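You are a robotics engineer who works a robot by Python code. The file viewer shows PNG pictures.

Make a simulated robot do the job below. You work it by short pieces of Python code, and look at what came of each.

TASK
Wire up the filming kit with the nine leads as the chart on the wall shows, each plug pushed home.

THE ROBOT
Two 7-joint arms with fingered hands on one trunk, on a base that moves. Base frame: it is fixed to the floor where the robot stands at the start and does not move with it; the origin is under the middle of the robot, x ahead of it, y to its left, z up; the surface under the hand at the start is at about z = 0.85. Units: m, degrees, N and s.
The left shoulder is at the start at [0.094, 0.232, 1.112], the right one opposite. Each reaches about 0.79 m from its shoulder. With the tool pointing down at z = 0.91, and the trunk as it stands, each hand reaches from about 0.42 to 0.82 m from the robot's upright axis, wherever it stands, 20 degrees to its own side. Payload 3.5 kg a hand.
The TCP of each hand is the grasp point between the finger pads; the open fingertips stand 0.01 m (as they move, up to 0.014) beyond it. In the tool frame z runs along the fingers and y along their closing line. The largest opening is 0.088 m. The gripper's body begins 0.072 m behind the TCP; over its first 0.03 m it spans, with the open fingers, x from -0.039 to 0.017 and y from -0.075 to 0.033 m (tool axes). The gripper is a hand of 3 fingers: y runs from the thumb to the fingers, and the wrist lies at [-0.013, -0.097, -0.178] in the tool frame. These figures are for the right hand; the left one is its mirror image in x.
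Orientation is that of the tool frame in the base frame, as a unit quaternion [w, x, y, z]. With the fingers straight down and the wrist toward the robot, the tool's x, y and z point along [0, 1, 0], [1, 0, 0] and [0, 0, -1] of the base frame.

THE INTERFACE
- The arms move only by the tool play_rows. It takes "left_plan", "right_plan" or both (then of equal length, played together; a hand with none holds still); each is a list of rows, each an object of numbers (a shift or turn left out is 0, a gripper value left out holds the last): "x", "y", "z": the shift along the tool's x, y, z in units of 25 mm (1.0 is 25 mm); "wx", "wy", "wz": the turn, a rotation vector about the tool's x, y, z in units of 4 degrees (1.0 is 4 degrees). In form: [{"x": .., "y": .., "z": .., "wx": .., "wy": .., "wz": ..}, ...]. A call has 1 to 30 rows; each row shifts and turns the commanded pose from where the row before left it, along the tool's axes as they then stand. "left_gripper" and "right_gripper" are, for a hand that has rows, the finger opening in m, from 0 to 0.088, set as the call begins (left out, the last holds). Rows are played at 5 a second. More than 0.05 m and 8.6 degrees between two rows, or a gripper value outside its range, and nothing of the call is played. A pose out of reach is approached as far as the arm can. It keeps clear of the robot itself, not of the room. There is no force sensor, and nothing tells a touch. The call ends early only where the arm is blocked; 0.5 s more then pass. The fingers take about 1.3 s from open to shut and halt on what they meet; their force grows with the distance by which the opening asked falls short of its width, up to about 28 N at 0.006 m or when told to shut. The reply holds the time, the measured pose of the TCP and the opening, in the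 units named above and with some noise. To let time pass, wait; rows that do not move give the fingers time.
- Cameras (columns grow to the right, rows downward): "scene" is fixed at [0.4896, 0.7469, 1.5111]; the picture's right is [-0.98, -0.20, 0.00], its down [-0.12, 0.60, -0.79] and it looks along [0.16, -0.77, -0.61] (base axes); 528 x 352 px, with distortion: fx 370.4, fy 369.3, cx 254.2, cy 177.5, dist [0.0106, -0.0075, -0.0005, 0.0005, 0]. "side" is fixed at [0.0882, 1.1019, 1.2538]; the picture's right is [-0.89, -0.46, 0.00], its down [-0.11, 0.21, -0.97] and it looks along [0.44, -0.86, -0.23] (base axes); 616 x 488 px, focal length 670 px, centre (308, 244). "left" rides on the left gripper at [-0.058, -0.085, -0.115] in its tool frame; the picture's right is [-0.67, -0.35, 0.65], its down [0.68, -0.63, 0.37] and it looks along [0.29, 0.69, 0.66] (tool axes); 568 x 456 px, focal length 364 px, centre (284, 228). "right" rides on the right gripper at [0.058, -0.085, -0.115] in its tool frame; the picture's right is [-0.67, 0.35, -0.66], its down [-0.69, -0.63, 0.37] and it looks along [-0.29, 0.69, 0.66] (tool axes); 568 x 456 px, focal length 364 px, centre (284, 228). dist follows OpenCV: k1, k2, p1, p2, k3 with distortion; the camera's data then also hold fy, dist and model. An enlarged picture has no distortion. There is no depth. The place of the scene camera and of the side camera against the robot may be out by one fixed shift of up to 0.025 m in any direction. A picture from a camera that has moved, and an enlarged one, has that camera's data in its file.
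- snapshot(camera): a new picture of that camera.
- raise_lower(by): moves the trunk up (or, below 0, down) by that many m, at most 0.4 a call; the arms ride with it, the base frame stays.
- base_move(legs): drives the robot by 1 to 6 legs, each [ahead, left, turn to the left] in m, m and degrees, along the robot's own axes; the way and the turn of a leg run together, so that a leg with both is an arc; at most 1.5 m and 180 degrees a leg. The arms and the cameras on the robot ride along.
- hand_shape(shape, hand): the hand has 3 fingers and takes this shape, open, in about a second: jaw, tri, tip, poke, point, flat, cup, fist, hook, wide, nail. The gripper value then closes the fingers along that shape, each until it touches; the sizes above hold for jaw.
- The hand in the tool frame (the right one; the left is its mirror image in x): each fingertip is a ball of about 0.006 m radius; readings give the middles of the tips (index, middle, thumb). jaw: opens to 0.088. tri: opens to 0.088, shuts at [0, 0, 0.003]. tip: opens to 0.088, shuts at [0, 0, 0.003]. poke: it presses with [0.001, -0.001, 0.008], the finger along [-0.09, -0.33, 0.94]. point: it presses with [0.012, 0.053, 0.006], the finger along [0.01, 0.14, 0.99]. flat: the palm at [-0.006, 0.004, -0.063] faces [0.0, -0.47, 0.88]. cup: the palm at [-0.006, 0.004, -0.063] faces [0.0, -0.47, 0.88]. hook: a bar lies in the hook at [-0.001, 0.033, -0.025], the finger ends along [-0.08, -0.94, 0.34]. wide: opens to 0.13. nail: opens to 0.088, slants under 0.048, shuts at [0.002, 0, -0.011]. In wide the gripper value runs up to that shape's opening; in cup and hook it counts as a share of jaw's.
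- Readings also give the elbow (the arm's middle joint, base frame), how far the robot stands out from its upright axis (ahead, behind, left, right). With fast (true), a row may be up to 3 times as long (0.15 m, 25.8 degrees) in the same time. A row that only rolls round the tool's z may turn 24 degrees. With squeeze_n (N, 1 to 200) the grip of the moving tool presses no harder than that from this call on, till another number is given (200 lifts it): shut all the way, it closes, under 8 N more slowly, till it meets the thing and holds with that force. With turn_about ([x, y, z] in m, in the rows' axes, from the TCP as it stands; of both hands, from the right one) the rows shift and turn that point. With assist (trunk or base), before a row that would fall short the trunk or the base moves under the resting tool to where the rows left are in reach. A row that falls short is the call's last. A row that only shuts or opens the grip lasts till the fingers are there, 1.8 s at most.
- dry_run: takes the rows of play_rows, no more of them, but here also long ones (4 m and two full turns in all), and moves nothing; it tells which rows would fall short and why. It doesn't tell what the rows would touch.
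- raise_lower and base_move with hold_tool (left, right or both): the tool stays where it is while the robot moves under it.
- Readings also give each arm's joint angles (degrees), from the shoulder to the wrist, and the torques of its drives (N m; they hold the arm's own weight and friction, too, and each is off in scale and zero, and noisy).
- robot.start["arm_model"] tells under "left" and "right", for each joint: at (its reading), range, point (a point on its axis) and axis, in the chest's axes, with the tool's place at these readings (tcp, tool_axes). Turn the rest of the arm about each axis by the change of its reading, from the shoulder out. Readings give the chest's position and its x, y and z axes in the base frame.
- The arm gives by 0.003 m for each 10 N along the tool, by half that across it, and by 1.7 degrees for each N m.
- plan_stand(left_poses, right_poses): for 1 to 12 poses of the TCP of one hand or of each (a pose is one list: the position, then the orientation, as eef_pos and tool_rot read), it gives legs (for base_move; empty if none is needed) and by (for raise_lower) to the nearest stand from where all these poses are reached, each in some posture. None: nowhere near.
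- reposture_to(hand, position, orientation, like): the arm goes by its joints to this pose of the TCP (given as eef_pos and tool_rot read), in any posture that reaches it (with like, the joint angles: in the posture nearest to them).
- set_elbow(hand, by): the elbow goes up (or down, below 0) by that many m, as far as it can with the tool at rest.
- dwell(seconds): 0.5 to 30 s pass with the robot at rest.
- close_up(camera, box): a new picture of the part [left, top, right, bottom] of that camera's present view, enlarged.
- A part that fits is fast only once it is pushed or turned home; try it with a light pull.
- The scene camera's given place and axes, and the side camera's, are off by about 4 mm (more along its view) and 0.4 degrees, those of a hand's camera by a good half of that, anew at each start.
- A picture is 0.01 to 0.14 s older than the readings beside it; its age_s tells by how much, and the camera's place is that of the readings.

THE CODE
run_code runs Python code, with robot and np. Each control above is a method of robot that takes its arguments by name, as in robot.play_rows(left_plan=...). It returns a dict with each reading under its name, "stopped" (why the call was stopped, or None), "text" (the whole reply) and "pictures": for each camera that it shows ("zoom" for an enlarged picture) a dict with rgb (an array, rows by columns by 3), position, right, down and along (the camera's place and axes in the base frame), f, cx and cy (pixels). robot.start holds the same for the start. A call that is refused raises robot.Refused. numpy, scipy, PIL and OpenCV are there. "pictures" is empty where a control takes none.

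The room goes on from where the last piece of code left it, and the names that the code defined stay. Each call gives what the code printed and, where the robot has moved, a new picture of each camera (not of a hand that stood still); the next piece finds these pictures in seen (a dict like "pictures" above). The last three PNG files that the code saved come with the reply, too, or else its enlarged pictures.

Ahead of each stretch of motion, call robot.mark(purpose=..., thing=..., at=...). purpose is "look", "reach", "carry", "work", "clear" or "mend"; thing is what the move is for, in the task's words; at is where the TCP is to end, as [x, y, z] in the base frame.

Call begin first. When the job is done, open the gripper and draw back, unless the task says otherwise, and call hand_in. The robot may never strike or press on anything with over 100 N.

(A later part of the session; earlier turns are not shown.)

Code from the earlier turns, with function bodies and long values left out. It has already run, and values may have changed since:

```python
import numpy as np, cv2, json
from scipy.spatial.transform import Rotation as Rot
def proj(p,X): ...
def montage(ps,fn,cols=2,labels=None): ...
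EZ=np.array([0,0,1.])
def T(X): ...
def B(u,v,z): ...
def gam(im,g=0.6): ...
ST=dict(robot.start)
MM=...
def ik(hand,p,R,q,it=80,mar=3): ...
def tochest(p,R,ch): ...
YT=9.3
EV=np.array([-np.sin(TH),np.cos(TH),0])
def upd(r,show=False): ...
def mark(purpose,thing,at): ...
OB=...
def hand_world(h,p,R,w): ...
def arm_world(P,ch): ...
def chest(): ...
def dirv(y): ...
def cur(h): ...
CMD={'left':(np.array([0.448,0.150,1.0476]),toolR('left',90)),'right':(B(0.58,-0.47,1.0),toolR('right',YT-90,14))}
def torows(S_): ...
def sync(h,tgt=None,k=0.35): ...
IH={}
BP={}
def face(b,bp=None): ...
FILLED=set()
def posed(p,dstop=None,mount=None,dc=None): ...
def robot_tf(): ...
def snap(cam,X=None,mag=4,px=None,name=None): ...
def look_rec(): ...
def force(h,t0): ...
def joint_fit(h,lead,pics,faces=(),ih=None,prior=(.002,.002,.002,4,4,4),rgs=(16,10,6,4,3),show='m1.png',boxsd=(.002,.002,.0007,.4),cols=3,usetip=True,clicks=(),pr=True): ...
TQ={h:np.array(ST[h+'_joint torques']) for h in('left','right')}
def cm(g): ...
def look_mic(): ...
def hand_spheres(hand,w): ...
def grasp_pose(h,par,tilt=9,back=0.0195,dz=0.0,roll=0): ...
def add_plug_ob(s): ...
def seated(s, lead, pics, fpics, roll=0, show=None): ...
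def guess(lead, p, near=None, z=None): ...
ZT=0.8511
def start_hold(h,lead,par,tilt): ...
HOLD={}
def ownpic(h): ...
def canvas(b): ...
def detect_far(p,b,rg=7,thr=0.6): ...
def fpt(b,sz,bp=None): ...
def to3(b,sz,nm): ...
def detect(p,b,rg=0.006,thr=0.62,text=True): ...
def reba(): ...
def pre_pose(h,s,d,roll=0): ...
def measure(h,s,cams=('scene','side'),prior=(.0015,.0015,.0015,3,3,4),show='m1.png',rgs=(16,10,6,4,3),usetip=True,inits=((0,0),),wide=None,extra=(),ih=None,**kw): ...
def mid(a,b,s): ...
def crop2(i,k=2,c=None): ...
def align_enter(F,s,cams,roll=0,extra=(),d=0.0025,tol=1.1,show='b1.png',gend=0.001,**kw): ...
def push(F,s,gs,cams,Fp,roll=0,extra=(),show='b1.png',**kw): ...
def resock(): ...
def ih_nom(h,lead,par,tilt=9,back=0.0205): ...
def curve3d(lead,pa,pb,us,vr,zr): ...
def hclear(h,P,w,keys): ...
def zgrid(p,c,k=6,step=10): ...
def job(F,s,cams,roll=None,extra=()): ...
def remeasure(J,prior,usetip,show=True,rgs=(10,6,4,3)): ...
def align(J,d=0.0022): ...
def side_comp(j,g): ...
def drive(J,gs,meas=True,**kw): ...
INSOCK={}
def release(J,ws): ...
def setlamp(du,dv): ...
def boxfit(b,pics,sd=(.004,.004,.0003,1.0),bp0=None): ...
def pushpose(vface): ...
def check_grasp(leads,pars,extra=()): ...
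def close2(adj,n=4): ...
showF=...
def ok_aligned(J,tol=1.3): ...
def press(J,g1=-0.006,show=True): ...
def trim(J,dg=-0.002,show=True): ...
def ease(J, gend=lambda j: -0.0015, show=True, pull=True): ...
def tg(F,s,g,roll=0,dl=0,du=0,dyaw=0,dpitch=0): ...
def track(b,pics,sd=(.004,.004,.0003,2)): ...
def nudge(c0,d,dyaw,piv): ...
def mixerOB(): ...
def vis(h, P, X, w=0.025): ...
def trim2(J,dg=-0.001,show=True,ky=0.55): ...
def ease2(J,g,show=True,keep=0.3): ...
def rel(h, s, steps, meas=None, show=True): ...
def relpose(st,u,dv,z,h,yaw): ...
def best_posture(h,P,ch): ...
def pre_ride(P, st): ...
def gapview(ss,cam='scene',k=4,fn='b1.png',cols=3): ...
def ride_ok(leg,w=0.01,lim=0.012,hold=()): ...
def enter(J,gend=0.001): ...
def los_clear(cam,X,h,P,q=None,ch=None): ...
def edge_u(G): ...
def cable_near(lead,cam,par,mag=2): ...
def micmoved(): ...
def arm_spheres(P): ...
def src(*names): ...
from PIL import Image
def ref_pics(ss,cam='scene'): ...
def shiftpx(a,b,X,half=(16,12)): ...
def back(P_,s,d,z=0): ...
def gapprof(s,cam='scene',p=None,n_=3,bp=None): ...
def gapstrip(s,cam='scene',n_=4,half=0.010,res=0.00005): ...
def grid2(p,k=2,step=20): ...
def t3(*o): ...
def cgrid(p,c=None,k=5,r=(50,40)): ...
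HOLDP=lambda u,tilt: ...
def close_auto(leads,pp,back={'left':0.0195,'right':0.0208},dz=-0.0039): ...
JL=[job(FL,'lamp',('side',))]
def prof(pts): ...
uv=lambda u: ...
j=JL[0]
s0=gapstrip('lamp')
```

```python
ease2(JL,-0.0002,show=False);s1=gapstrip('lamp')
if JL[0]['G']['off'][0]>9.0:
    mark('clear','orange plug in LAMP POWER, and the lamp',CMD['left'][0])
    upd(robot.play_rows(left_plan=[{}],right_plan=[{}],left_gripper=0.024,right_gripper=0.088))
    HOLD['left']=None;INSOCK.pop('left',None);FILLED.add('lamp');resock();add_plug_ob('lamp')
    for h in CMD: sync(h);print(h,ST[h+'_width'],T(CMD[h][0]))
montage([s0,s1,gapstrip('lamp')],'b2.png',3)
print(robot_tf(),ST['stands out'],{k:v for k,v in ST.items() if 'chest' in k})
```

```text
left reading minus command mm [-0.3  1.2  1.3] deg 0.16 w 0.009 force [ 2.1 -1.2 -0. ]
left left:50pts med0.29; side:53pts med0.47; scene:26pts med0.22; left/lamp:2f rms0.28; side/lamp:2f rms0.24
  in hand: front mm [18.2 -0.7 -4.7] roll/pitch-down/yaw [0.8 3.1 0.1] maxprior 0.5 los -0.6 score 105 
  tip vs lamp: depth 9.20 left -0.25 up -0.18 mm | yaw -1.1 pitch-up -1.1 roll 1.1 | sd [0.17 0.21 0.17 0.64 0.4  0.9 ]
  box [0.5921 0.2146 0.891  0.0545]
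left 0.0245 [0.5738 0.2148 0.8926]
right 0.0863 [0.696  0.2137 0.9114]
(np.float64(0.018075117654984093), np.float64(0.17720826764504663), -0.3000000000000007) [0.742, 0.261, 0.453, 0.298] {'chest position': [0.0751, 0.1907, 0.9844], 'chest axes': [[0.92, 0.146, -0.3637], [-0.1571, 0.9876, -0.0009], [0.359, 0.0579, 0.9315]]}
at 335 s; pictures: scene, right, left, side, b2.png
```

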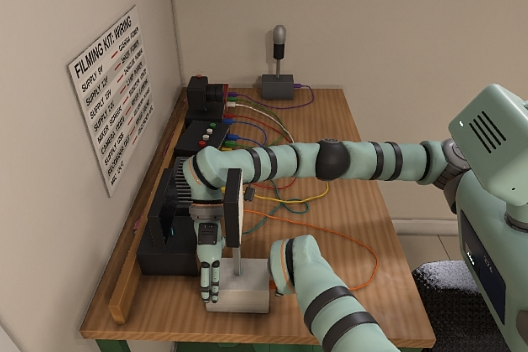

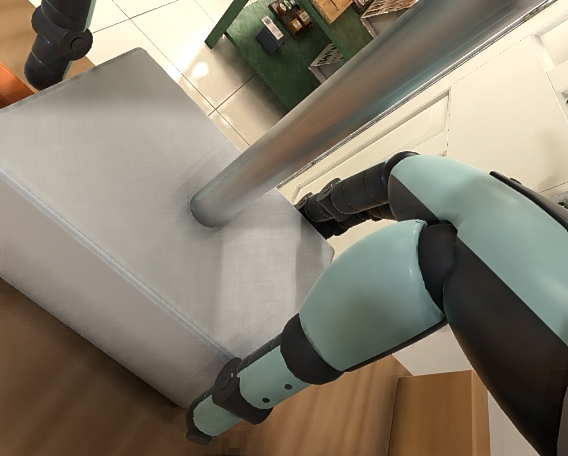

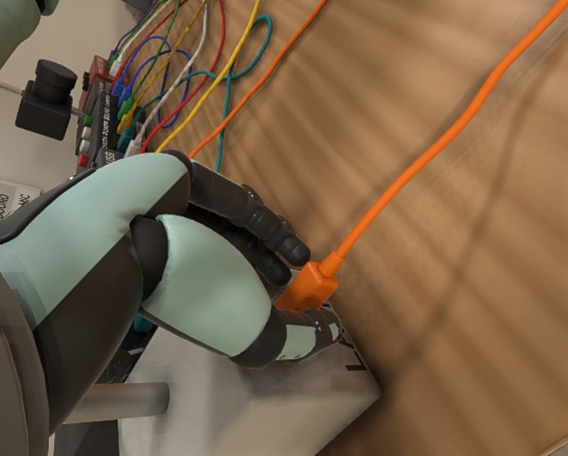

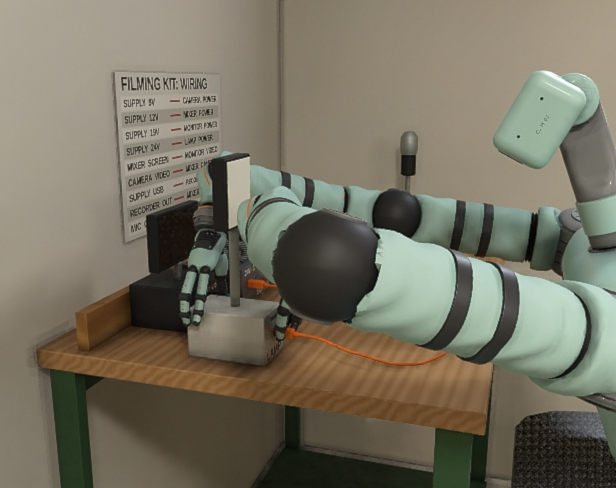

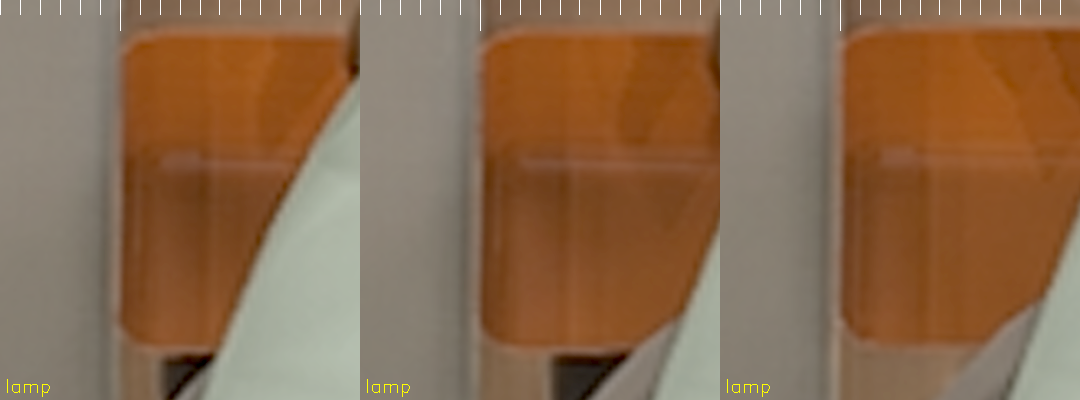

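```python
HOLD['left']='orange';c,n,l=face('lamp')
G=joint_fit('left','orange',[ownpic('left'),snap('side',CMD['left'][0],6),snap('scene',CMD['left'][0],6)],ih=JL[0]['G']['ih'],prior=(.002,.002,.0015,3,3,3),usetip=False,show=None)
X0,R0=G['ih'];e=R0.T@X0*1000;print(e)
Pl=(CMD['left'][0]+(e[0]-20.6)/1000*n+e[1]/1000*l,CMD['left'][1]);Pr=(CMD['right'][0]+0.001*EV,CMD['right'][1])
mark('work','orange plug into LAMP POWER, lamp held',Pl[0]+0.008*n)
upd(robot.play_rows(left_plan=torows([CMD['left'],Pl])+[{}]*3,right_plan=torows([CMD['right'],Pr])+[{}]*3,left_gripper=0.0,right_gripper=0.06,squeeze_n=24));CMD['left']=Pl;CMD['right']=Pr
for h in CMD: TQ[h]=np.array(ST[h+'_joint torques']);print(h,ST[h+'_width'],ST[h+'_fingertips'])
IH['left']=G['ih']
F=measure('left','lamp',cams=('side','scene'),show=None,usetip=False,prior=(.002,.002,.0015,3,3,3));IH['left']=F['ih'];showF(F)
JL=[job(F,'lamp',('side','scene'))];JL[0]['kc']=0.2
```

```text
left left:64pts med0.28; side:40pts med0.58; scene:29pts med0.31
  in hand: front mm [18.5 -1.1 -4.6] roll/pitch-down/yaw [-1.1  1.9  0.4] maxprior 0.3 los 0.2 score 117
[18.6793 -1.137  -4.0397]
left 0.0097 [[-0.0047, 0.0081, 0.0039], [0.0091, 0.0076, 0.0031], [-0.0003, -0.0157, 0.0032]]
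right 0.0814 [[0.0054, 0.0483, 0.0038], [-0.0097, 0.0434, 0.0036], [0.0002, -0.0466, 0.0035]]
left left:35pts med0.31; side:45pts med0.43; scene:33pts med0.52; left/lamp:2f rms0.20; side/lamp:2f rms0.17
  in hand: front mm [19.4  1.  -3.4] roll/pitch-down/yaw [-0.3  3.1 -2.6] maxprior 1.1 los -1.1 score 91 
  tip vs lamp: depth 9.26 left -1.19 up -0.52 mm | yaw -3.9 pitch-up -1.3 roll 0.1 | sd [0.21 0.54 0.32 0.8  0.44 1.04]
at 336 s; pictures: scene, right, left, side, b1.png
```

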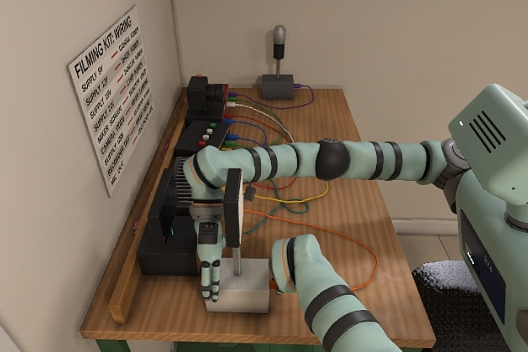

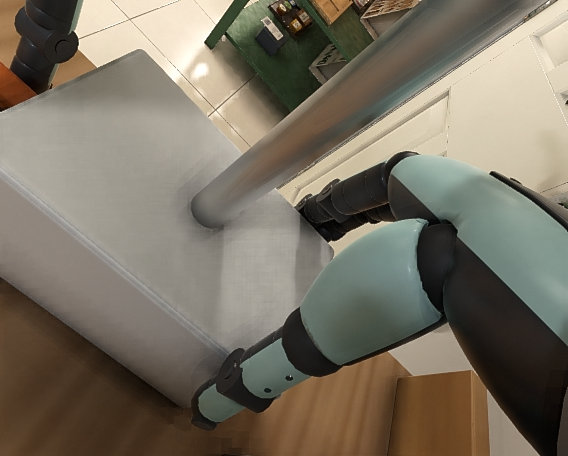

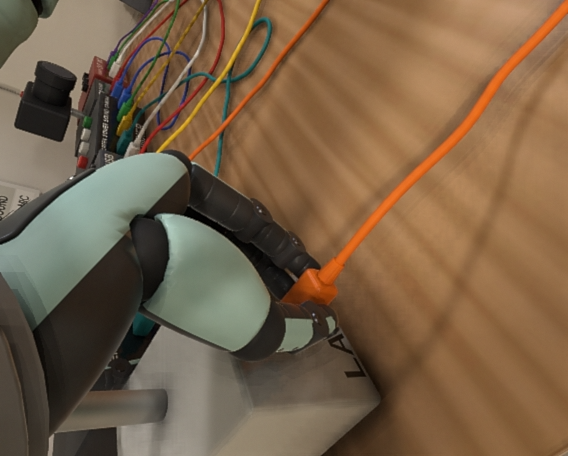

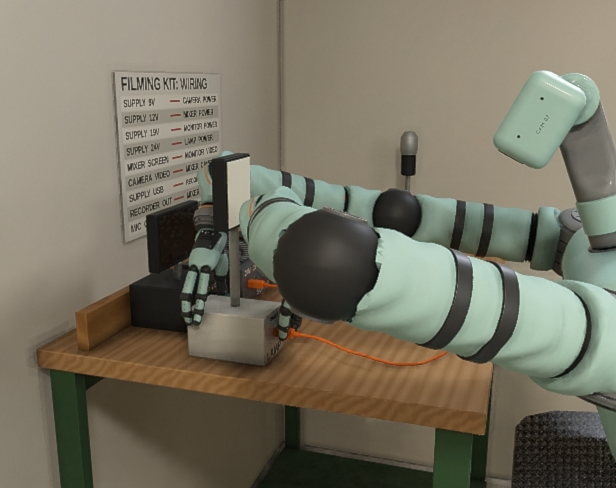

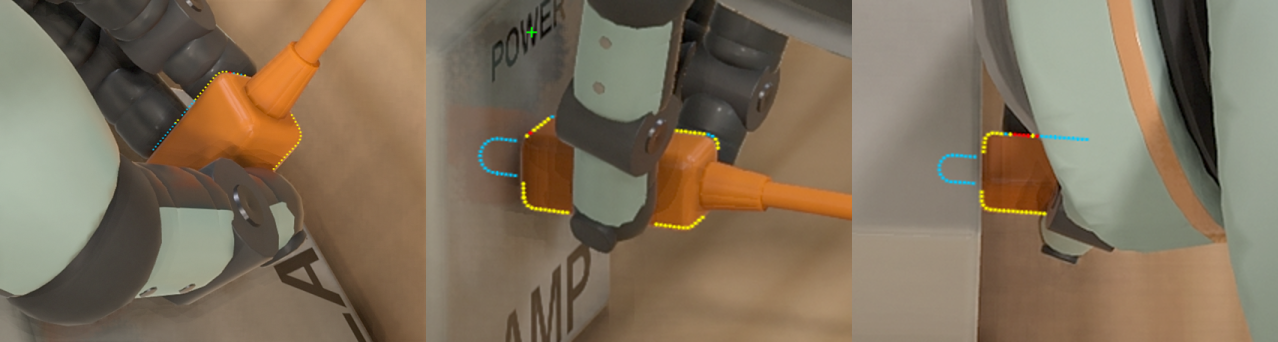

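```python
upd(robot.dwell(seconds=0.5))
for h in CMD: print(h,ST[h+'_width'],ST[h+'_fingertips'],force(h,TQ[h]))
F=measure('left','lamp',cams=('side','scene'),show=None,usetip=False,prior=(.002,.002,.0015,3,3,3));IH['left']=F['ih']
JL=[job(F,'lamp',('side','scene'))];JL[0]['kc']=0.15;s0=gapstrip('lamp')
if abs(ST['left_fingertips'][2][1])<0.0135:
    JL[0]['du']=-0.0006;press(JL,-0.0085);print('right force',force('right',TQ['right']),ST['left_fingertips'])
montage([s0,gapstrip('lamp')],'b2.png',2)
```

```text
left 0.0081 [[-0.0039, 0.0071, 0.0035], [0.0075, 0.0085, 0.0027], [0.0003, -0.012, 0.0022]] [ 0.1 -2.3 -0.8]
right 0.0812 [[0.0054, 0.0483, 0.0038], [-0.0097, 0.0434, 0.0036], [0.0002, -0.0466, 0.0035]] [ 0.1 -0.6 -0.1]
left left:42pts med0.31; side:47pts med0.46; scene:30pts med0.43; left/lamp:2f rms0.10; side/lamp:2f rms0.11
  in hand: front mm [19.3  0.3 -3.3] roll/pitch-down/yaw [ 0.4  4.2 -2.1] maxprior 0.6 los -0.1 score 99 
  tip vs lamp: depth 9.19 left -1.17 up -0.65 mm | yaw -3.3 pitch-up -2.4 roll 0.8 | sd [0.21 0.51 0.31 0.74 0.42 0.96]
left reading minus command mm [-6.  -1.7  1.4] deg 0.65 w 0.0078 force [17.  -0.8 -0.9]
left left:42pts med0.23; side:46pts med0.40; scene:37pts med0.34; left/lamp:2f rms0.31; side/lamp:2f rms0.29
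  in hand: front mm [16.5  0.4 -3.7] roll/pitch-down/yaw [ 0.8  5.5 -2.6] maxprior 0.6 los -0.4 score 101 
  tip vs lamp: depth 9.17 left -0.18 up -0.27 mm | yaw -0.9 pitch-up -1.7 roll 1.1 | sd [0.18 0.21 0.16 0.62 0.39 0.92]
  box [0.592  0.2139 0.8908 0.0803]
right force [-4.  -1.8  1.7] [[-0.005, 0.0075, 0.0034], [0.0069, 0.0081, 0.0034], [-0.0024, -0.0124, 0.0026]]
at 338 s; pictures: scene, left, side, b1.png, b2.png
```

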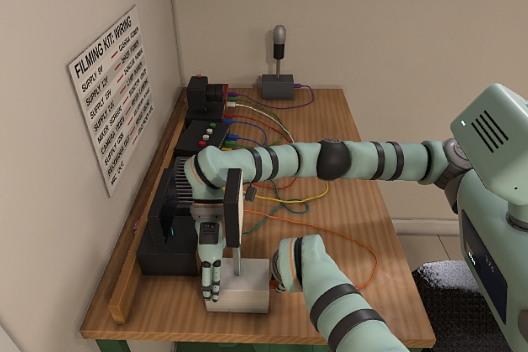

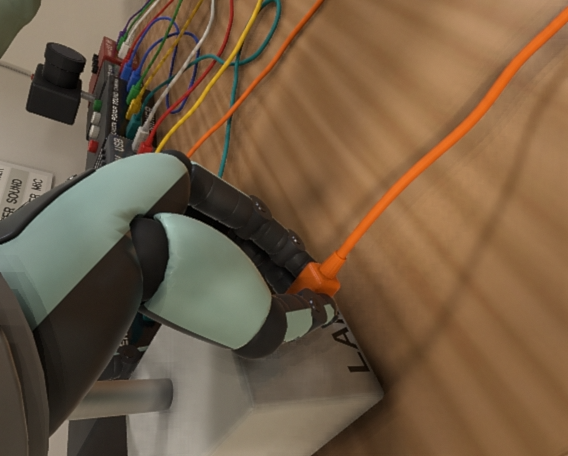

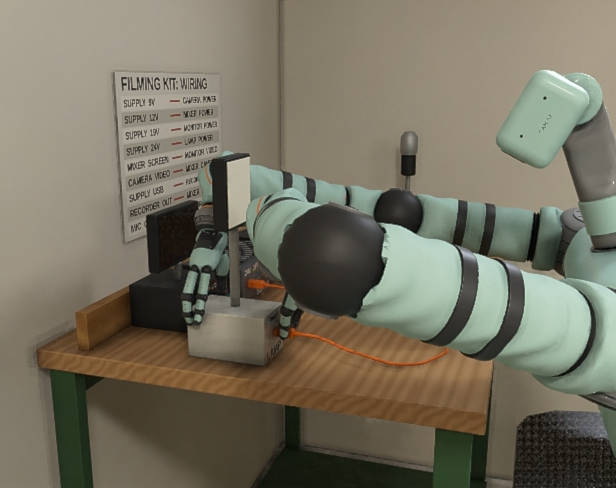

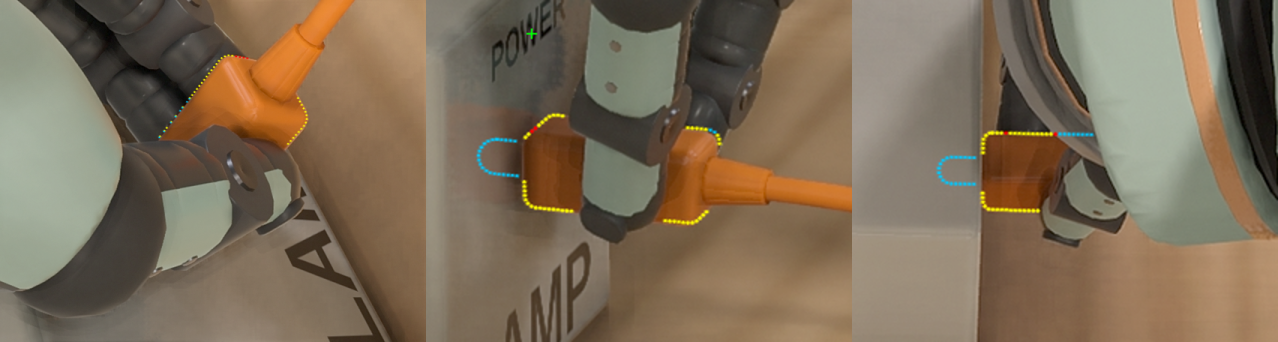

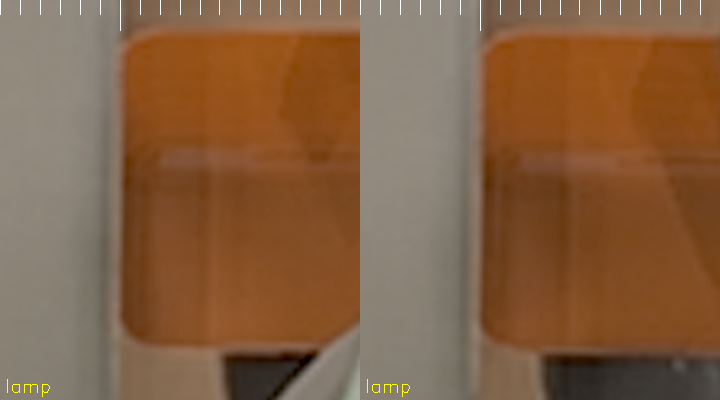

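```python
trim2(JL,-0.003,show=False);print('right force',force('right',TQ['right']),ST['left_fingertips']);s1=gapstrip('lamp')
montage([s0,s1],'b2.png',2)
```

```text
left to [-0.0115  0.0013 -0.0014  0.4872] shift [ 3.   0.1 -0.8]
left reading minus command mm [-7.3 -0.7  1.9] deg 0.63 w 0.0075 force [19.6  0.6  0.3]
left left:42pts med0.28; side:39pts med0.32; scene:38pts med0.29; left/lamp:2f rms0.15
  in hand: front mm [17.1  0.5 -3.4] roll/pitch-down/yaw [-0.5  5.2 -2. ] maxprior 0.6 los -1.0 score 100 
  tip vs lamp: depth 9.66 left 0.04 up -0.27 mm | yaw 0.2 pitch-up -1.4 roll -0.1 | sd [0.35 0.23 0.2  0.76 0.49 0.96]
  box [ 0.5935  0.2148  0.8908 -0.0232]
right force [-7.2 -3.3  1.1] [[-0.0036, 0.0068, 0.0031], [0.0104, 0.0075, 0.0031], [-0.0024, -0.0124, 0.0026]]
at 339 s; pictures: scene, side, b2.png
```

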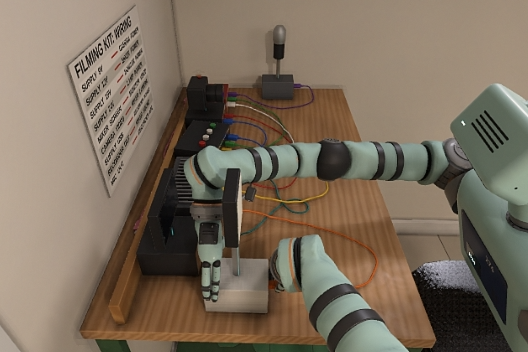

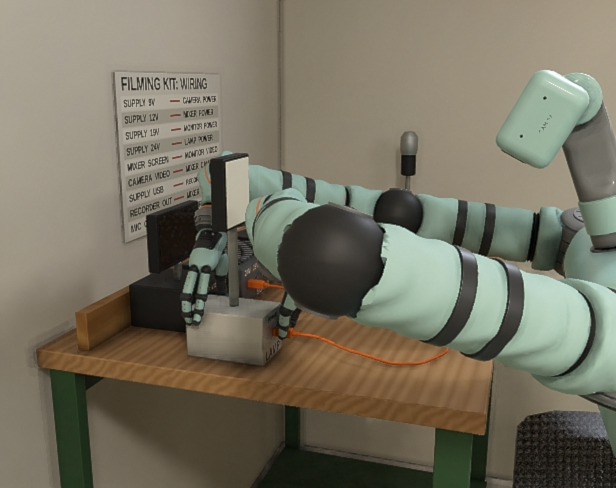

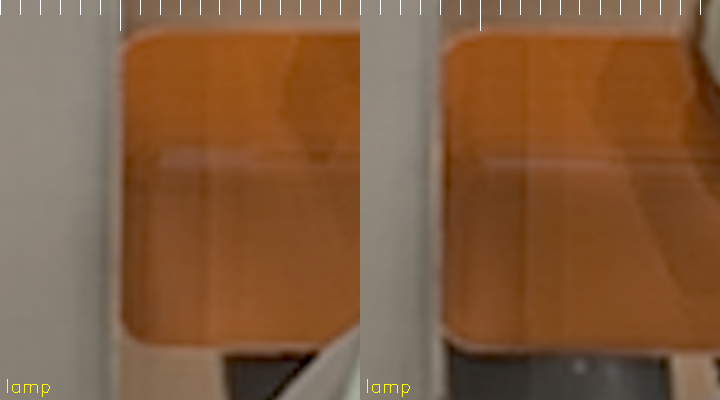

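```python
ease2(JL,0.0003,show=False);s2=gapstrip('lamp');print('right force',force('right',TQ['right']))
mark('clear','orange plug in LAMP POWER, and the lamp',CMD['left'][0])
upd(robot.play_rows(left_plan=[{}],right_plan=[{}],left_gripper=0.024,right_gripper=0.088,squeeze_n=15))
HOLD['left']=None;INSOCK.pop('left',None);BP['lamp']=JL[0]['G']['bp']['lamp']*[1,1,0,1]+[0,0,0.891,0];resock();add_plug_ob('lamp')
for h in CMD: sync(h);print(h,ST[h+'_width'],T(CMD[h][0]))
montage([s0,s1,s2,gapstrip('lamp')],'b2.png',4)
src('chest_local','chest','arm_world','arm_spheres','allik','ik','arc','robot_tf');print({h:(MM[h]['lo'],MM[h]['hi']) for h in MM})
```

```text
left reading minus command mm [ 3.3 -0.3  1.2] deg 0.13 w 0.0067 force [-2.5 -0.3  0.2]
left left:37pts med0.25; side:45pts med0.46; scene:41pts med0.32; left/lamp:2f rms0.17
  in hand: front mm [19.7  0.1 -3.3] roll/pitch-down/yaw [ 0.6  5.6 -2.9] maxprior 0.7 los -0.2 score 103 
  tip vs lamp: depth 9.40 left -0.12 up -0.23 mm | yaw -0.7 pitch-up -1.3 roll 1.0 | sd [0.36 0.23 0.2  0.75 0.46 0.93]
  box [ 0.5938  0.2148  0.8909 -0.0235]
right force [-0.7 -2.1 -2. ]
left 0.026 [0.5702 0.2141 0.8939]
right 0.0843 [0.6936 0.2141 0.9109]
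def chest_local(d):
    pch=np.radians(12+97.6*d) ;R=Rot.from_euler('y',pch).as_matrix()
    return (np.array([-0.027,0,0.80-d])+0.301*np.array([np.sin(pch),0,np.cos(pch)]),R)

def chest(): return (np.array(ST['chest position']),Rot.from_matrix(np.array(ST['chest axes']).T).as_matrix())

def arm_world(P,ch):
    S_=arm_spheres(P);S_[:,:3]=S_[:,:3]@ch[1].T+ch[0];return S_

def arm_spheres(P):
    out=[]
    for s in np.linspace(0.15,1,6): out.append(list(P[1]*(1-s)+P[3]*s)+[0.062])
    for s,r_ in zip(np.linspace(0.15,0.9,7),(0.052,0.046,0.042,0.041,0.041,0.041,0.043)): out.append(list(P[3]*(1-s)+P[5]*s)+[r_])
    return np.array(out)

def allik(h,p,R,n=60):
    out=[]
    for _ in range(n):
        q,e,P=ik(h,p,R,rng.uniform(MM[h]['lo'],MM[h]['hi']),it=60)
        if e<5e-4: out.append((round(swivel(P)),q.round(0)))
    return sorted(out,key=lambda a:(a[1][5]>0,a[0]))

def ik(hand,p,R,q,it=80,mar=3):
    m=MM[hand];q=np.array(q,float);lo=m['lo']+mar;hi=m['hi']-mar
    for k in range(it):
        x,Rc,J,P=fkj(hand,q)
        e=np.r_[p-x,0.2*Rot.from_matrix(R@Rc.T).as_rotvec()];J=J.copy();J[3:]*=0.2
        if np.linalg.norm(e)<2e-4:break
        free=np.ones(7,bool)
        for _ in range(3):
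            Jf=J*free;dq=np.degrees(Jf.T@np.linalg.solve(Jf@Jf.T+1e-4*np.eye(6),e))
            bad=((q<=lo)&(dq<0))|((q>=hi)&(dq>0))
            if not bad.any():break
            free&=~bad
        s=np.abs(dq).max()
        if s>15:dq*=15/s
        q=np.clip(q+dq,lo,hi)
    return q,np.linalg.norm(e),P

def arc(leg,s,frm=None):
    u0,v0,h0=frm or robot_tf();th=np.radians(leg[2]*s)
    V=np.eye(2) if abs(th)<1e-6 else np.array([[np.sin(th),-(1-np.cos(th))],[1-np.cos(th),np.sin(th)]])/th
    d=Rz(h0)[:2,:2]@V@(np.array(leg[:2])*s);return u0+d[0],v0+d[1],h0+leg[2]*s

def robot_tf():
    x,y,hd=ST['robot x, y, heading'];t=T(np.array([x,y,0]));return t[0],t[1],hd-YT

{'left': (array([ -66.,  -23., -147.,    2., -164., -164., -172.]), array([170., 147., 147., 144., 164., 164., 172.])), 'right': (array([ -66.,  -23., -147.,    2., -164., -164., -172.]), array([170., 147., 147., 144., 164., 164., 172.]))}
at 341 s; pictures: scene, left, side, b2.png
```

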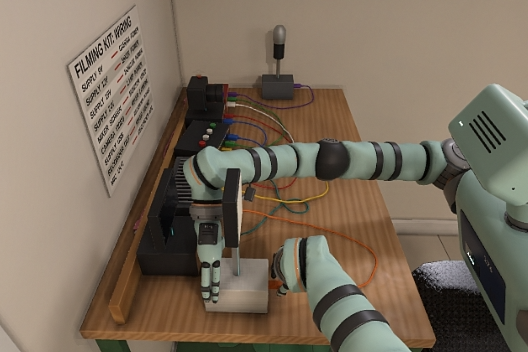

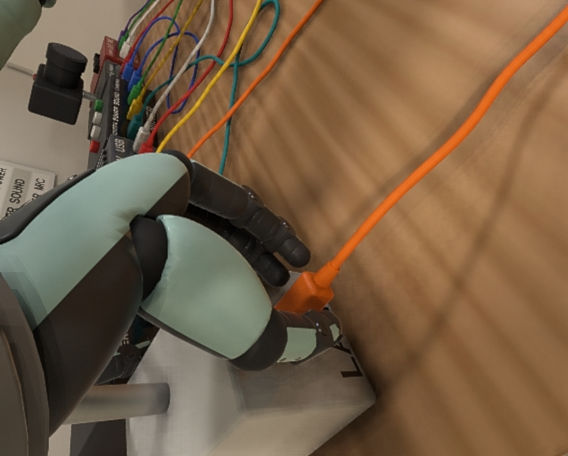

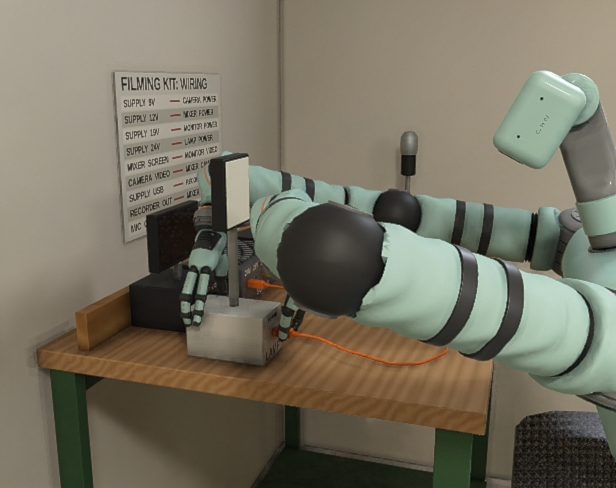

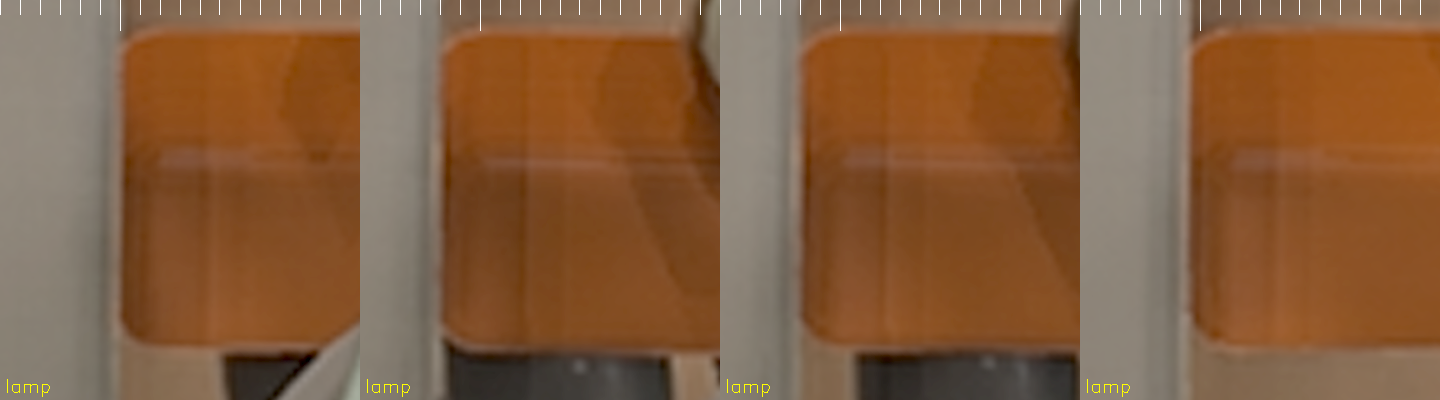

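```python
def overlay(cam,X,mag,hs=('left','right'),boxes=()):
    p=snap(cam,X,mag);q=posed(p);im=gam(p['rgb']).copy();k=2;im=cv2.resize(im,None,fx=k,fy=k,interpolation=cv2.INTER_CUBIC)
    for h in hs:
        qq,e,P=ik(h,*tochest(*cur(h),chest()),ST[h+'_joint angles'],mar=1)
        for s in np.r_[hand_world(h,*cur(h),ST[h+'_width']),arm_world(P,chest())[-3:]]:
            uv=proj(q,s[:3]);d=(s[:3]-q['position'])@q['along']
            if d>0.03 and abs(uv).max()<3000: cv2.circle(im,(int(uv[0]*k),int(uv[1]*k)),int(s[3]*q['f']/d*k),(255,255,0),1,cv2.LINE_AA)
    for b in boxes:
        o=OB[b];C=[B(u,v,z) for u in o[0:2] for v in o[2:4] for z in o[4:6]];uv=(proj(q,np.array(C))*k).astype(int)
        for i in range(8):
            for m in(1,2,4):
                if i&m==0: cv2.line(im,tuple(map(int,uv[i])),tuple(map(int,uv[i|m])),(0,255,0),1,cv2.LINE_AA)
    return im
Image.fromarray(overlay('scene',B(0.73,0.12,1.03),3.3,('right',),('screen',))).save('b1.png')
Image.fromarray(overlay('side',B(0.78,0.12,0.99),4,(),('screen','mon','rail'))).save('b2.png')
```

```text
at 341 s; pictures: b1.png, b2.png
```

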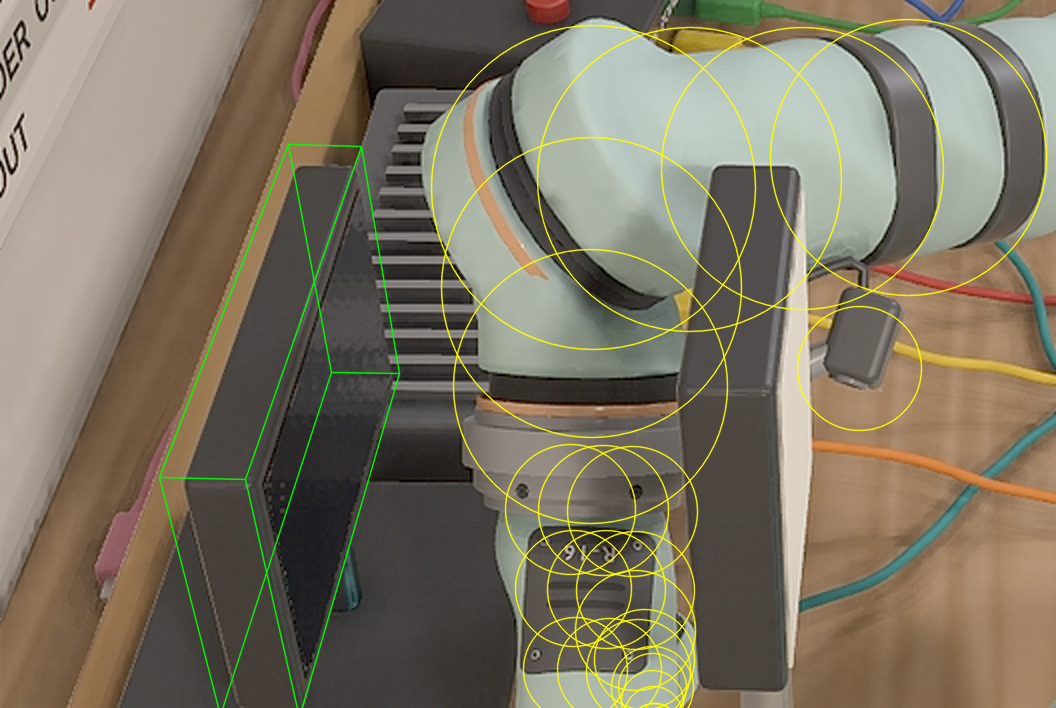

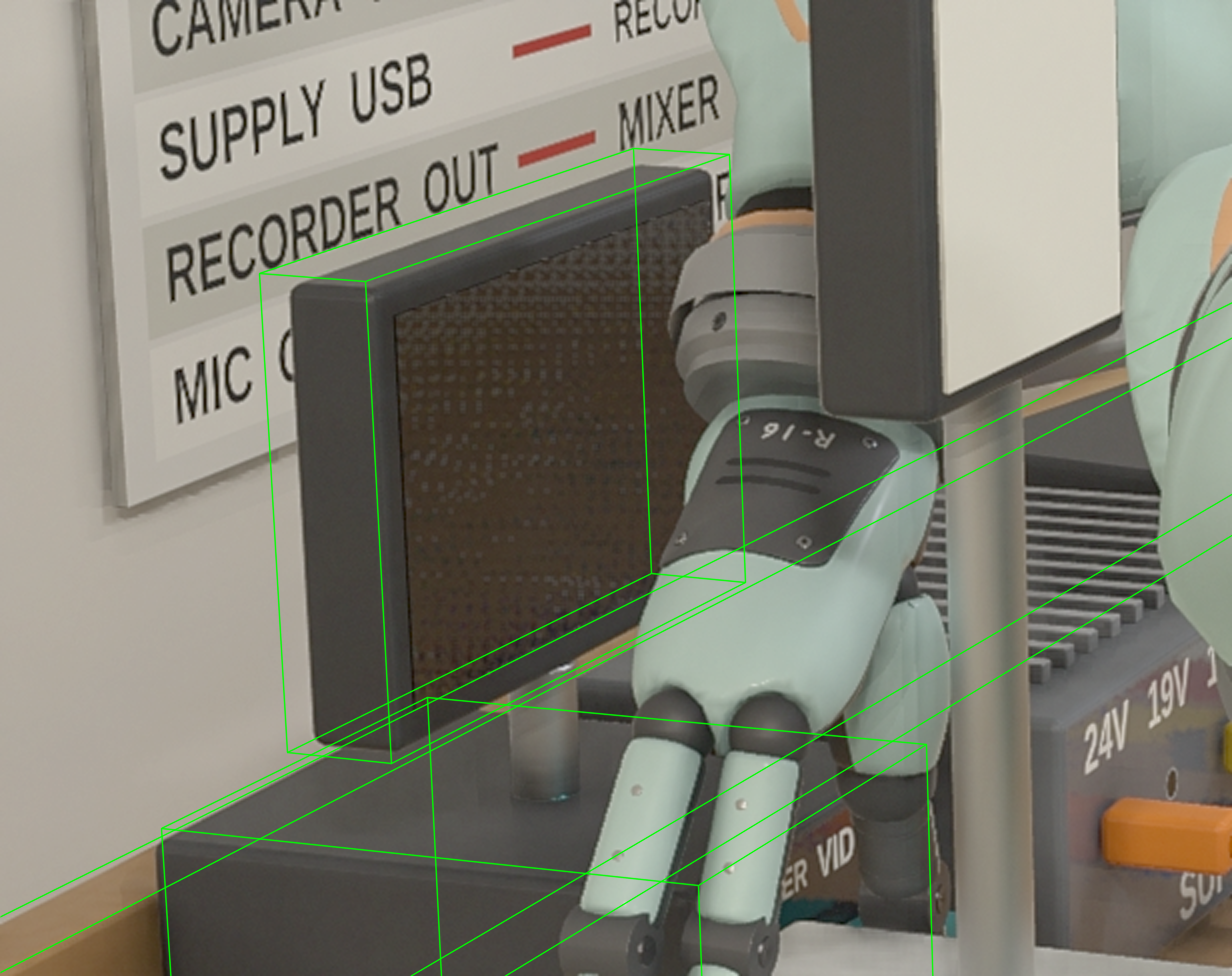

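```python
qa=posed(snap('scene',B(0.73,0.12,1.03),3.3));qb=posed(snap('side',B(0.78,0.12,0.99),4))
for nm,a,b in(('TBL',(187,479),(291,284)),('TFL',(263,481),(386,289)),('TBR',(295,166),(640,164))): print(nm,t3((qa,np.array(a)/2),(qb,np.array(b)/2)))
OB['screen']=(0.7895,0.8108,0.044,0.189,0.952,1.044)
OB['lamp']=(0.593,0.714,0.177,0.253,0.85,0.923);OB['mon']=(0.7395,0.861,0.063,0.169,0.85,0.923)
_hs=hand_spheres
def hand_spheres(hand,w):
    S_=_hs(hand,w)[:-1];sg=-1 if hand=='right' else 1
    c=np.array([-0.058,-0.085,-0.115]);a=np.array([0.29,0.69,0.66])
    E=np.array([list(c-a*d)+[0.0125] for d in(0.006,0.02)]+[list(c-a*0.035+[0.008,0,0])+[0.006]]);E[:,0]*=sg
    return np.r_[S_,E]
from scipy.optimize import minimize
def clr_all(Sp,keys):
    C=T(Sp[:,:3]);o={}
    for k in keys:
        b=OB[k];lo=np.array(b[0::2],float);hi=np.array(b[1::2],float);dd=np.maximum(lo-C,C-hi);d=np.linalg.norm(np.maximum(dd,0),axis=1)+np.minimum(dd.max(1),0)-Sp[:,3];o[k]=(round(float(d.min()),4),int(d.argmin()))
    return o
KS=['rail','wall','chart','screen','mon','supply']
def Rtool(psi,lean=0,pitch=0):
    # closing line (thumb->fingers) at heading psi from +u; lean about the closing line; pitch about tool x
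    y=dirv(YT+psi);z=-EZ;R=np.c_[np.cross(y,z),y,z];return R@Rot.from_euler('y',lean,degrees=True).as_matrix()@Rot.from_euler('x',pitch,degrees=True).as_matrix()
ctr=B(0.906,0.036,ZT+0.0068)
for h in('left','right'):
    for psi in(-125,-116,-105,-90,-75,-64,-55,-45,45,55,64,75,90,105,116):
        best=None
        for lean in np.arange(-24,25,2):
            R=Rtool(psi,lean);o=clr_all(hand_world(h,ctr-0.003*R[:,2],R,0.036),KS);m=min(o.items(),key=lambda a:a[1][0])
            if best is None or m[1][0]>best[0][1][0]: best=(m,lean,T(ctr+R@np.array([0.013*(1 if h=='left' else -1),-0.097,-0.181])).round(3))
        print(h,psi,best)
```

```text
TBL (array([0.8096, 0.1888, 1.0432]), array([0.0004, 0.0004]))
TFL (array([0.789 , 0.1892, 1.0436]), array([0.0003, 0.0003]))
TBR (array([0.8119, 0.0471, 1.0426]), array([0.0009, 0.0009]))
left -125 (('rail', (-0.0164, 17)), np.int64(24), array([0.911, 0.151, 1.029]))
left -116 (('rail', (-0.0155, 17)), np.int64(24), array([0.893, 0.15 , 1.029]))
left -105 (('wall', (-0.0091, 49)), np.int64(10), array([0.913, 0.135, 1.038]))
left -90 (('rail', (0.0011, 21)), np.int64(6), array([0.9  , 0.133, 1.039]))
left -75 (('screen', (-0.0, 51)), np.int64(-2), array([0.9  , 0.135, 1.038]))
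left -64 (('wall', (0.0001, 47)), np.int64(-10), array([0.903, 0.143, 1.034]))
left -55 (('screen', (-0.0027, 51)), np.int64(-12), array([0.892, 0.144, 1.032]))
left -45 (('wall', (-0.0069, 6)), np.int64(-16), array([0.882, 0.149, 1.028]))
left 45 (('rail', (-0.0022, 32)), np.int64(10), array([ 0.851, -0.046,  1.038]))
left 55 (('rail', (0.0018, 32)), np.int64(8), array([ 0.86 , -0.051,  1.039]))
left 64 (('rail', (0.0037, 32)), np.int64(4), array([ 0.863, -0.051,  1.039]))
left 75 (('rail', (0.0005, 33)), np.int64(-6), array([ 0.85 , -0.049,  1.037]))
left 90 (('rail', (-0.0072, 9)), np.int64(-14), array([ 0.85 , -0.061,  1.03 ]))
left 105 (('rail', (-0.0169, 6)), np.int64(-24), array([ 0.849, -0.08 ,  1.018]))
left 116 (('chart', (-0.0212, 51)), np.int64(-24), array([ 0.872, -0.089,  1.018]))
right -125 (('wall', (-0.0302, 51)), np.int64(24), array([0.892, 0.164, 1.018]))
right -116 (('rail', (-0.0172, 5)), np.int64(24), array([0.872, 0.161, 1.018]))
right -105 (('rail', (-0.0161, 8)), np.int64(18), array([0.865, 0.147, 1.026]))
right -90 (('rail', (-0.0054, 9)), np.int64(12), array([0.856, 0.133, 1.032]))
right -75 (('screen', (0.0004, 49)), np.int64(4), array([0.856, 0.123, 1.038]))
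right -64 (('wall', (0.0045, 51)), np.int64(-6), array([0.869, 0.126, 1.039]))
right -55 (('rail', (0.0018, 32)), np.int64(-8), array([0.86 , 0.123, 1.039]))
right -45 (('wall', (-0.0025, 18)), np.int64(-12), array([0.855, 0.122, 1.038]))
right 45 (('rail', (-0.005, 32)), np.int64(10), array([ 0.869, -0.064,  1.034]))
right 55 (('wall', (-0.0012, 6)), np.int64(10), array([ 0.887, -0.069,  1.034]))
right 64 (('rail', (0.0016, 32)), np.int64(6), array([ 0.892, -0.065,  1.037]))
right 75 (('rail', (0.0025, 32)), np.int64(0), array([ 0.893, -0.061,  1.039]))
right 90 (('chart', (-0.0, 49)), np.int64(-6), array([ 0.9  , -0.061,  1.039]))
right 105 (('rail', (-0.0103, 20)), np.int64(-12), array([ 0.907, -0.064,  1.038]))
right 116 (('rail', (-0.0155, 17)), np.int64(-24), array([ 0.893, -0.078,  1.029]))
at 341 s; pictures: 2032_zoom.png, 2033_zoom.png
```

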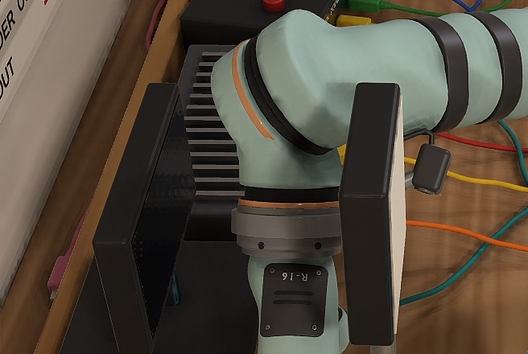

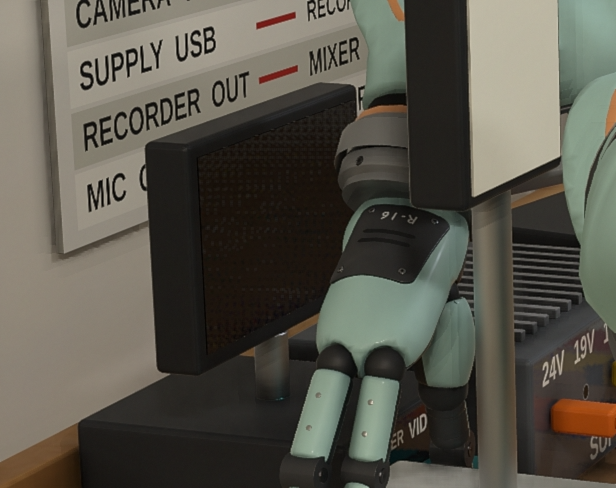

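```python
TIPS={'left':{'index':np.array([-0.005,0.006,0.003]),'middle':np.array([0.009,0.006,0.003]),'thumb':np.array([0,-0.007,0.003])}}
TIPS['right']={k:v*[-1,1,1] for k,v in TIPS['left'].items()}
def dragpose(h,tip,v,psi,lean,pitch,u=0.906,z=ZT+0.0125+0.006):
    R=Rtool(psi,lean,pitch);c=TIPS[h][tip] if tip in TIPS[h] else (TIPS[h]['index']+TIPS[h]['middle'])/2
    return B(u,v,z)-R@c,R
res_=[]
for h in('left','right'):
    for tip in('index','middle','thumb','V'):
        out=[]
        for psi in np.arange(-130,-34,5):
            for pitch in np.arange(-40,41,10):
                for lean in np.arange(-24,25,3):
                    P_=dragpose(h,tip,0.042,psi,lean,pitch);zs={k:(P_[1]@t)[2] for k,t in TIPS[h].items()}
                    if tip!='V' and zs[tip]>min(zs.values())+1e-4: continue
                    if tip=='V' and (zs['thumb']<zs['index']-0.0005 or abs(zs['index']-zs['middle'])>0.002 or abs(psi+90)>16): continue
                    o=clr_all(hand_world(h,*P_,0.0),KS);m=min(o.items(),key=lambda a:a[1][0]);out.append((m[1][0],m[0],m[1][1],int(psi),int(lean),int(pitch),T(P_[0]+P_[1]@np.array([0.013*(1 if h=='left' else -1),-0.097,-0.178])).round(3)))
        out.sort(key=lambda a:-a[0]);print(h,tip)
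        for o in out[:4]: print('   ',o)
```

```text
left index
    (0.0085, 'rail', 30, -70, 15, 40, array([ 0.885, -0.005,  1.072]))
    (0.0084, 'chart', 47, -80, 12, 40, array([0.888, 0.001, 1.074]))
    (0.0082, 'rail', 30, -75, 15, 40, array([ 0.881, -0.003,  1.072]))
    (0.008, 'rail', 30, -80, 15, 40, array([ 0.877, -0.001,  1.072]))
left middle
    (0.0008, 'chart', 43, -55, -12, 10, array([0.902, 0.125, 1.061]))
    (0.0002, 'screen', 51, -60, -9, 10, array([0.901, 0.12 , 1.063]))
    (0.0001, 'wall', 49, -85, 0, 10, array([0.904, 0.112, 1.066]))
    (0.0001, 'wall', 49, -80, 0, 20, array([0.904, 0.077, 1.075]))
left thumb
    (0.0035, 'screen', 51, -85, 3, -10, array([0.9  , 0.162, 1.033]))
    (0.003, 'screen', 51, -85, 3, -20, array([0.899, 0.188, 1.009]))
    (0.003, 'wall', 49, -80, -6, -30, array([0.901, 0.212, 0.979]))
    (0.0021, 'wall', 49, -90, 6, -10, array([0.902, 0.162, 1.033]))
left V
    (0.0025, 'screen', 51, -85, 3, 10, array([0.901, 0.112, 1.066]))
    (0.0013, 'screen', 51, -85, 3, 0, array([0.899, 0.145, 1.051]))
    (0.0012, 'chart', 49, -85, 6, 40, array([0.899, 0.004, 1.074]))
    (0.0008, 'rail', 20, -90, 6, 10, array([0.896, 0.112, 1.066]))
right index
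    (0.0042, 'rail', 30, -60, -6, 10, array([0.873, 0.104, 1.067]))
    (0.0042, 'rail', 29, -60, 0, 20, array([0.873, 0.063, 1.075]))
    (0.004, 'rail', 30, -65, -3, 10, array([0.869, 0.102, 1.066]))
    (0.0033, 'rail', 32, -65, -9, 0, array([0.872, 0.14 , 1.051]))
right middle
    (0.0099, 'rail', 29, -70, 21, 40, array([ 0.846, -0.02 ,  1.059]))
    (0.0097, 'rail', 30, -75, 21, 40, array([ 0.841, -0.014,  1.059]))
    (0.0089, 'screen', 49, -70, 15, 30, array([0.852, 0.021, 1.07 ]))
    (0.0087, 'wall', 35, -65, 15, 30, array([0.854, 0.016, 1.07 ]))
right thumb
    (0.0048, 'wall', 35, -65, -15, -20, array([0.865, 0.185, 1.008]))
    (0.0038, 'wall', 51, -70, -3, -10, array([0.861, 0.153, 1.033]))
    (0.0032, 'mon', 47, -70, -18, -30, array([0.869, 0.208, 0.98 ]))
    (0.0031, 'screen', 49, -65, -6, -10, array([0.859, 0.153, 1.033]))
right V
    (0.003, 'wall', 51, -75, 6, 10, array([0.858, 0.101, 1.064]))
    (0.0008, 'wall', 51, -75, 3, 0, array([0.86 , 0.136, 1.05 ]))
    (-0.0028, 'wall', 51, -75, 6, 20, array([0.866, 0.067, 1.073]))
    (-0.0047, 'wall', 51, -75, 3, 10, array([0.867, 0.104, 1.065]))
at 341 s; pictures: none, as the robot has not moved
```

```python
def vpose(h,w,v,psi,lean,pitch,u=0.906,z=ZT+0.0135):
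    R=Rtool(psi,lean,pitch);sg=1 if h=='left' else -1
    return B(u,v,z)-R@np.array([0.002*sg,0.006+w/2,0.003]),R
for h in('left','right'):
  for w in(0.03,0.06,0.088):
    out=[]
    for psi in np.arange(-110,-69,5):
        for pitch in np.arange(10,71,10):
            for lean in np.arange(-12,17,2):
                P_=vpose(h,w,0.012,psi,lean,pitch);d=T(P_[1][:,0])
                if abs(d[2])>0.16 or abs(d[1])>0.28: continue
                o=clr_all(hand_world(h,*P_,w),KS);P2=vpose(h,w,0.09,psi,lean,pitch);o2=clr_all(hand_world(h,*P2,w),KS);m=min(list(o.items())+list(o2.items()),key=lambda a:a[1][0])
                out.append((m[1][0],m[0],m[1][1],int(psi),int(lean),int(pitch),T(P_[0]+P_[1]@np.array([0.013*(1 if h=='left' else -1),-0.097,-0.178])).round(3)))
    out.sort(key=lambda a:-a[0]);print(h,w)
    seen_=set()
    for o in out:
        if o[5] not in seen_: seen_.add(o[5]);print('   ',o)
```

```text
left 0.03
    (0.0014, 'screen', 51, -80, 0, 10, array([0.902, 0.097, 1.063]))
    (0.0013, 'chart', 49, -85, 8, 60, array([ 0.899, -0.087,  1.057]))
    (0.0005, 'screen', 51, -80, 2, 20, array([0.901, 0.061, 1.075]))
    (-0.0005, 'screen', 51, -80, 4, 30, array([0.9  , 0.023, 1.081]))
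    (-0.0008, 'chart', 49, -85, 6, 50, array([ 0.901, -0.051,  1.071]))
    (-0.0013, 'screen', 51, -90, 6, 40, array([ 0.895, -0.014,  1.079]))
    (-0.0015, 'rail', 36, -90, 6, 70, array([ 0.899, -0.118,  1.038]))
left 0.06
    (0.0023, 'screen', 51, -85, 2, 10, array([0.901, 0.112, 1.066]))
    (0.0019, 'rail', 20, -90, 4, 20, array([0.902, 0.075, 1.08 ]))
    (0.0003, 'screen', 51, -85, 4, 30, array([0.899, 0.036, 1.088]))
    (-0.0005, 'screen', 51, -85, 8, 60, array([ 0.896, -0.079,  1.07 ]))
    (-0.0008, 'screen', 51, -85, 6, 50, array([ 0.899, -0.042,  1.083]))
    (-0.0012, 'rail', 21, -95, 4, 40, array([ 0.9  , -0.002,  1.089]))
    (-0.0018, 'chart', 49, -85, 8, 70, array([ 0.902, -0.113,  1.051]))
left 0.088
    (0.0022, 'screen', 51, -85, 6, 50, array([ 0.897, -0.033,  1.093]))
    (0.0017, 'rail', 20, -90, 4, 20, array([0.902, 0.088, 1.085]))
    (0.0012, 'wall', 49, -90, 4, 10, array([0.903, 0.125, 1.069]))
    (0.0004, 'chart', 49, -85, 8, 70, array([ 0.9  , -0.109,  1.064]))
    (0.0001, 'rail', 21, -90, 6, 40, array([0.893, 0.008, 1.098]))
    (-0.0007, 'screen', 51, -90, 6, 60, array([ 0.894, -0.071,  1.082]))
    (-0.0007, 'screen', 51, -85, 4, 30, array([0.898, 0.048, 1.095]))
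right 0.03
    (0.0032, 'rail', 29, -75, 8, 20, array([0.855, 0.049, 1.071]))
    (0.0018, 'wall', 51, -75, 4, 10, array([0.86 , 0.087, 1.062]))
    (0.0008, 'wall', 51, -75, 8, 30, array([0.863, 0.013, 1.077]))
    (-0.0095, 'chart', 51, -100, 8, 50, array([ 0.856, -0.043,  1.068]))
    (-0.0103, 'chart', 51, -95, 8, 60, array([ 0.86 , -0.082,  1.054]))
    (-0.0106, 'rail', 44, -95, 8, 70, array([ 0.86 , -0.114,  1.034]))
    (-0.0107, 'chart', 51, -75, 8, 40, array([ 0.873, -0.024,  1.075]))
right 0.06
    (0.0022, 'rail', 27, -80, 8, 20, array([0.855, 0.067, 1.077]))
    (0.0009, 'wall', 51, -80, 6, 10, array([0.857, 0.104, 1.064]))
    (0.0, 'wall', 51, -80, 8, 30, array([0.86 , 0.029, 1.084]))
    (-0.0064, 'chart', 51, -75, 8, 40, array([ 0.869, -0.013,  1.085]))
    (-0.0079, 'chart', 51, -95, 8, 70, array([ 0.858, -0.109,  1.048]))
    (-0.0088, 'rail', 11, -100, 8, 60, array([ 0.851, -0.07 ,  1.067]))
    (-0.0096, 'chart', 51, -100, 8, 50, array([ 0.856, -0.033,  1.079]))
right 0.088
    (-0.0002, 'rail', 26, -80, 6, 20, array([0.859, 0.081, 1.083]))
    (-0.0003, 'rail', 24, -80, 8, 30, array([0.857, 0.041, 1.091]))
    (-0.0006, 'rail', 29, -80, 6, 10, array([0.855, 0.118, 1.066]))
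    (-0.0015, 'chart', 51, -75, 8, 40, array([ 0.865, -0.003,  1.094]))
    (-0.0065, 'chart', 51, -95, 8, 70, array([ 0.857, -0.104,  1.061]))
    (-0.0069, 'rail', 10, -100, 8, 60, array([ 0.851, -0.063,  1.079]))
    (-0.0085, 'chart', 51, -105, 8, 50, array([ 0.853, -0.02 ,  1.09 ]))
at 341 s; pictures: none, as the robot has not moved
```

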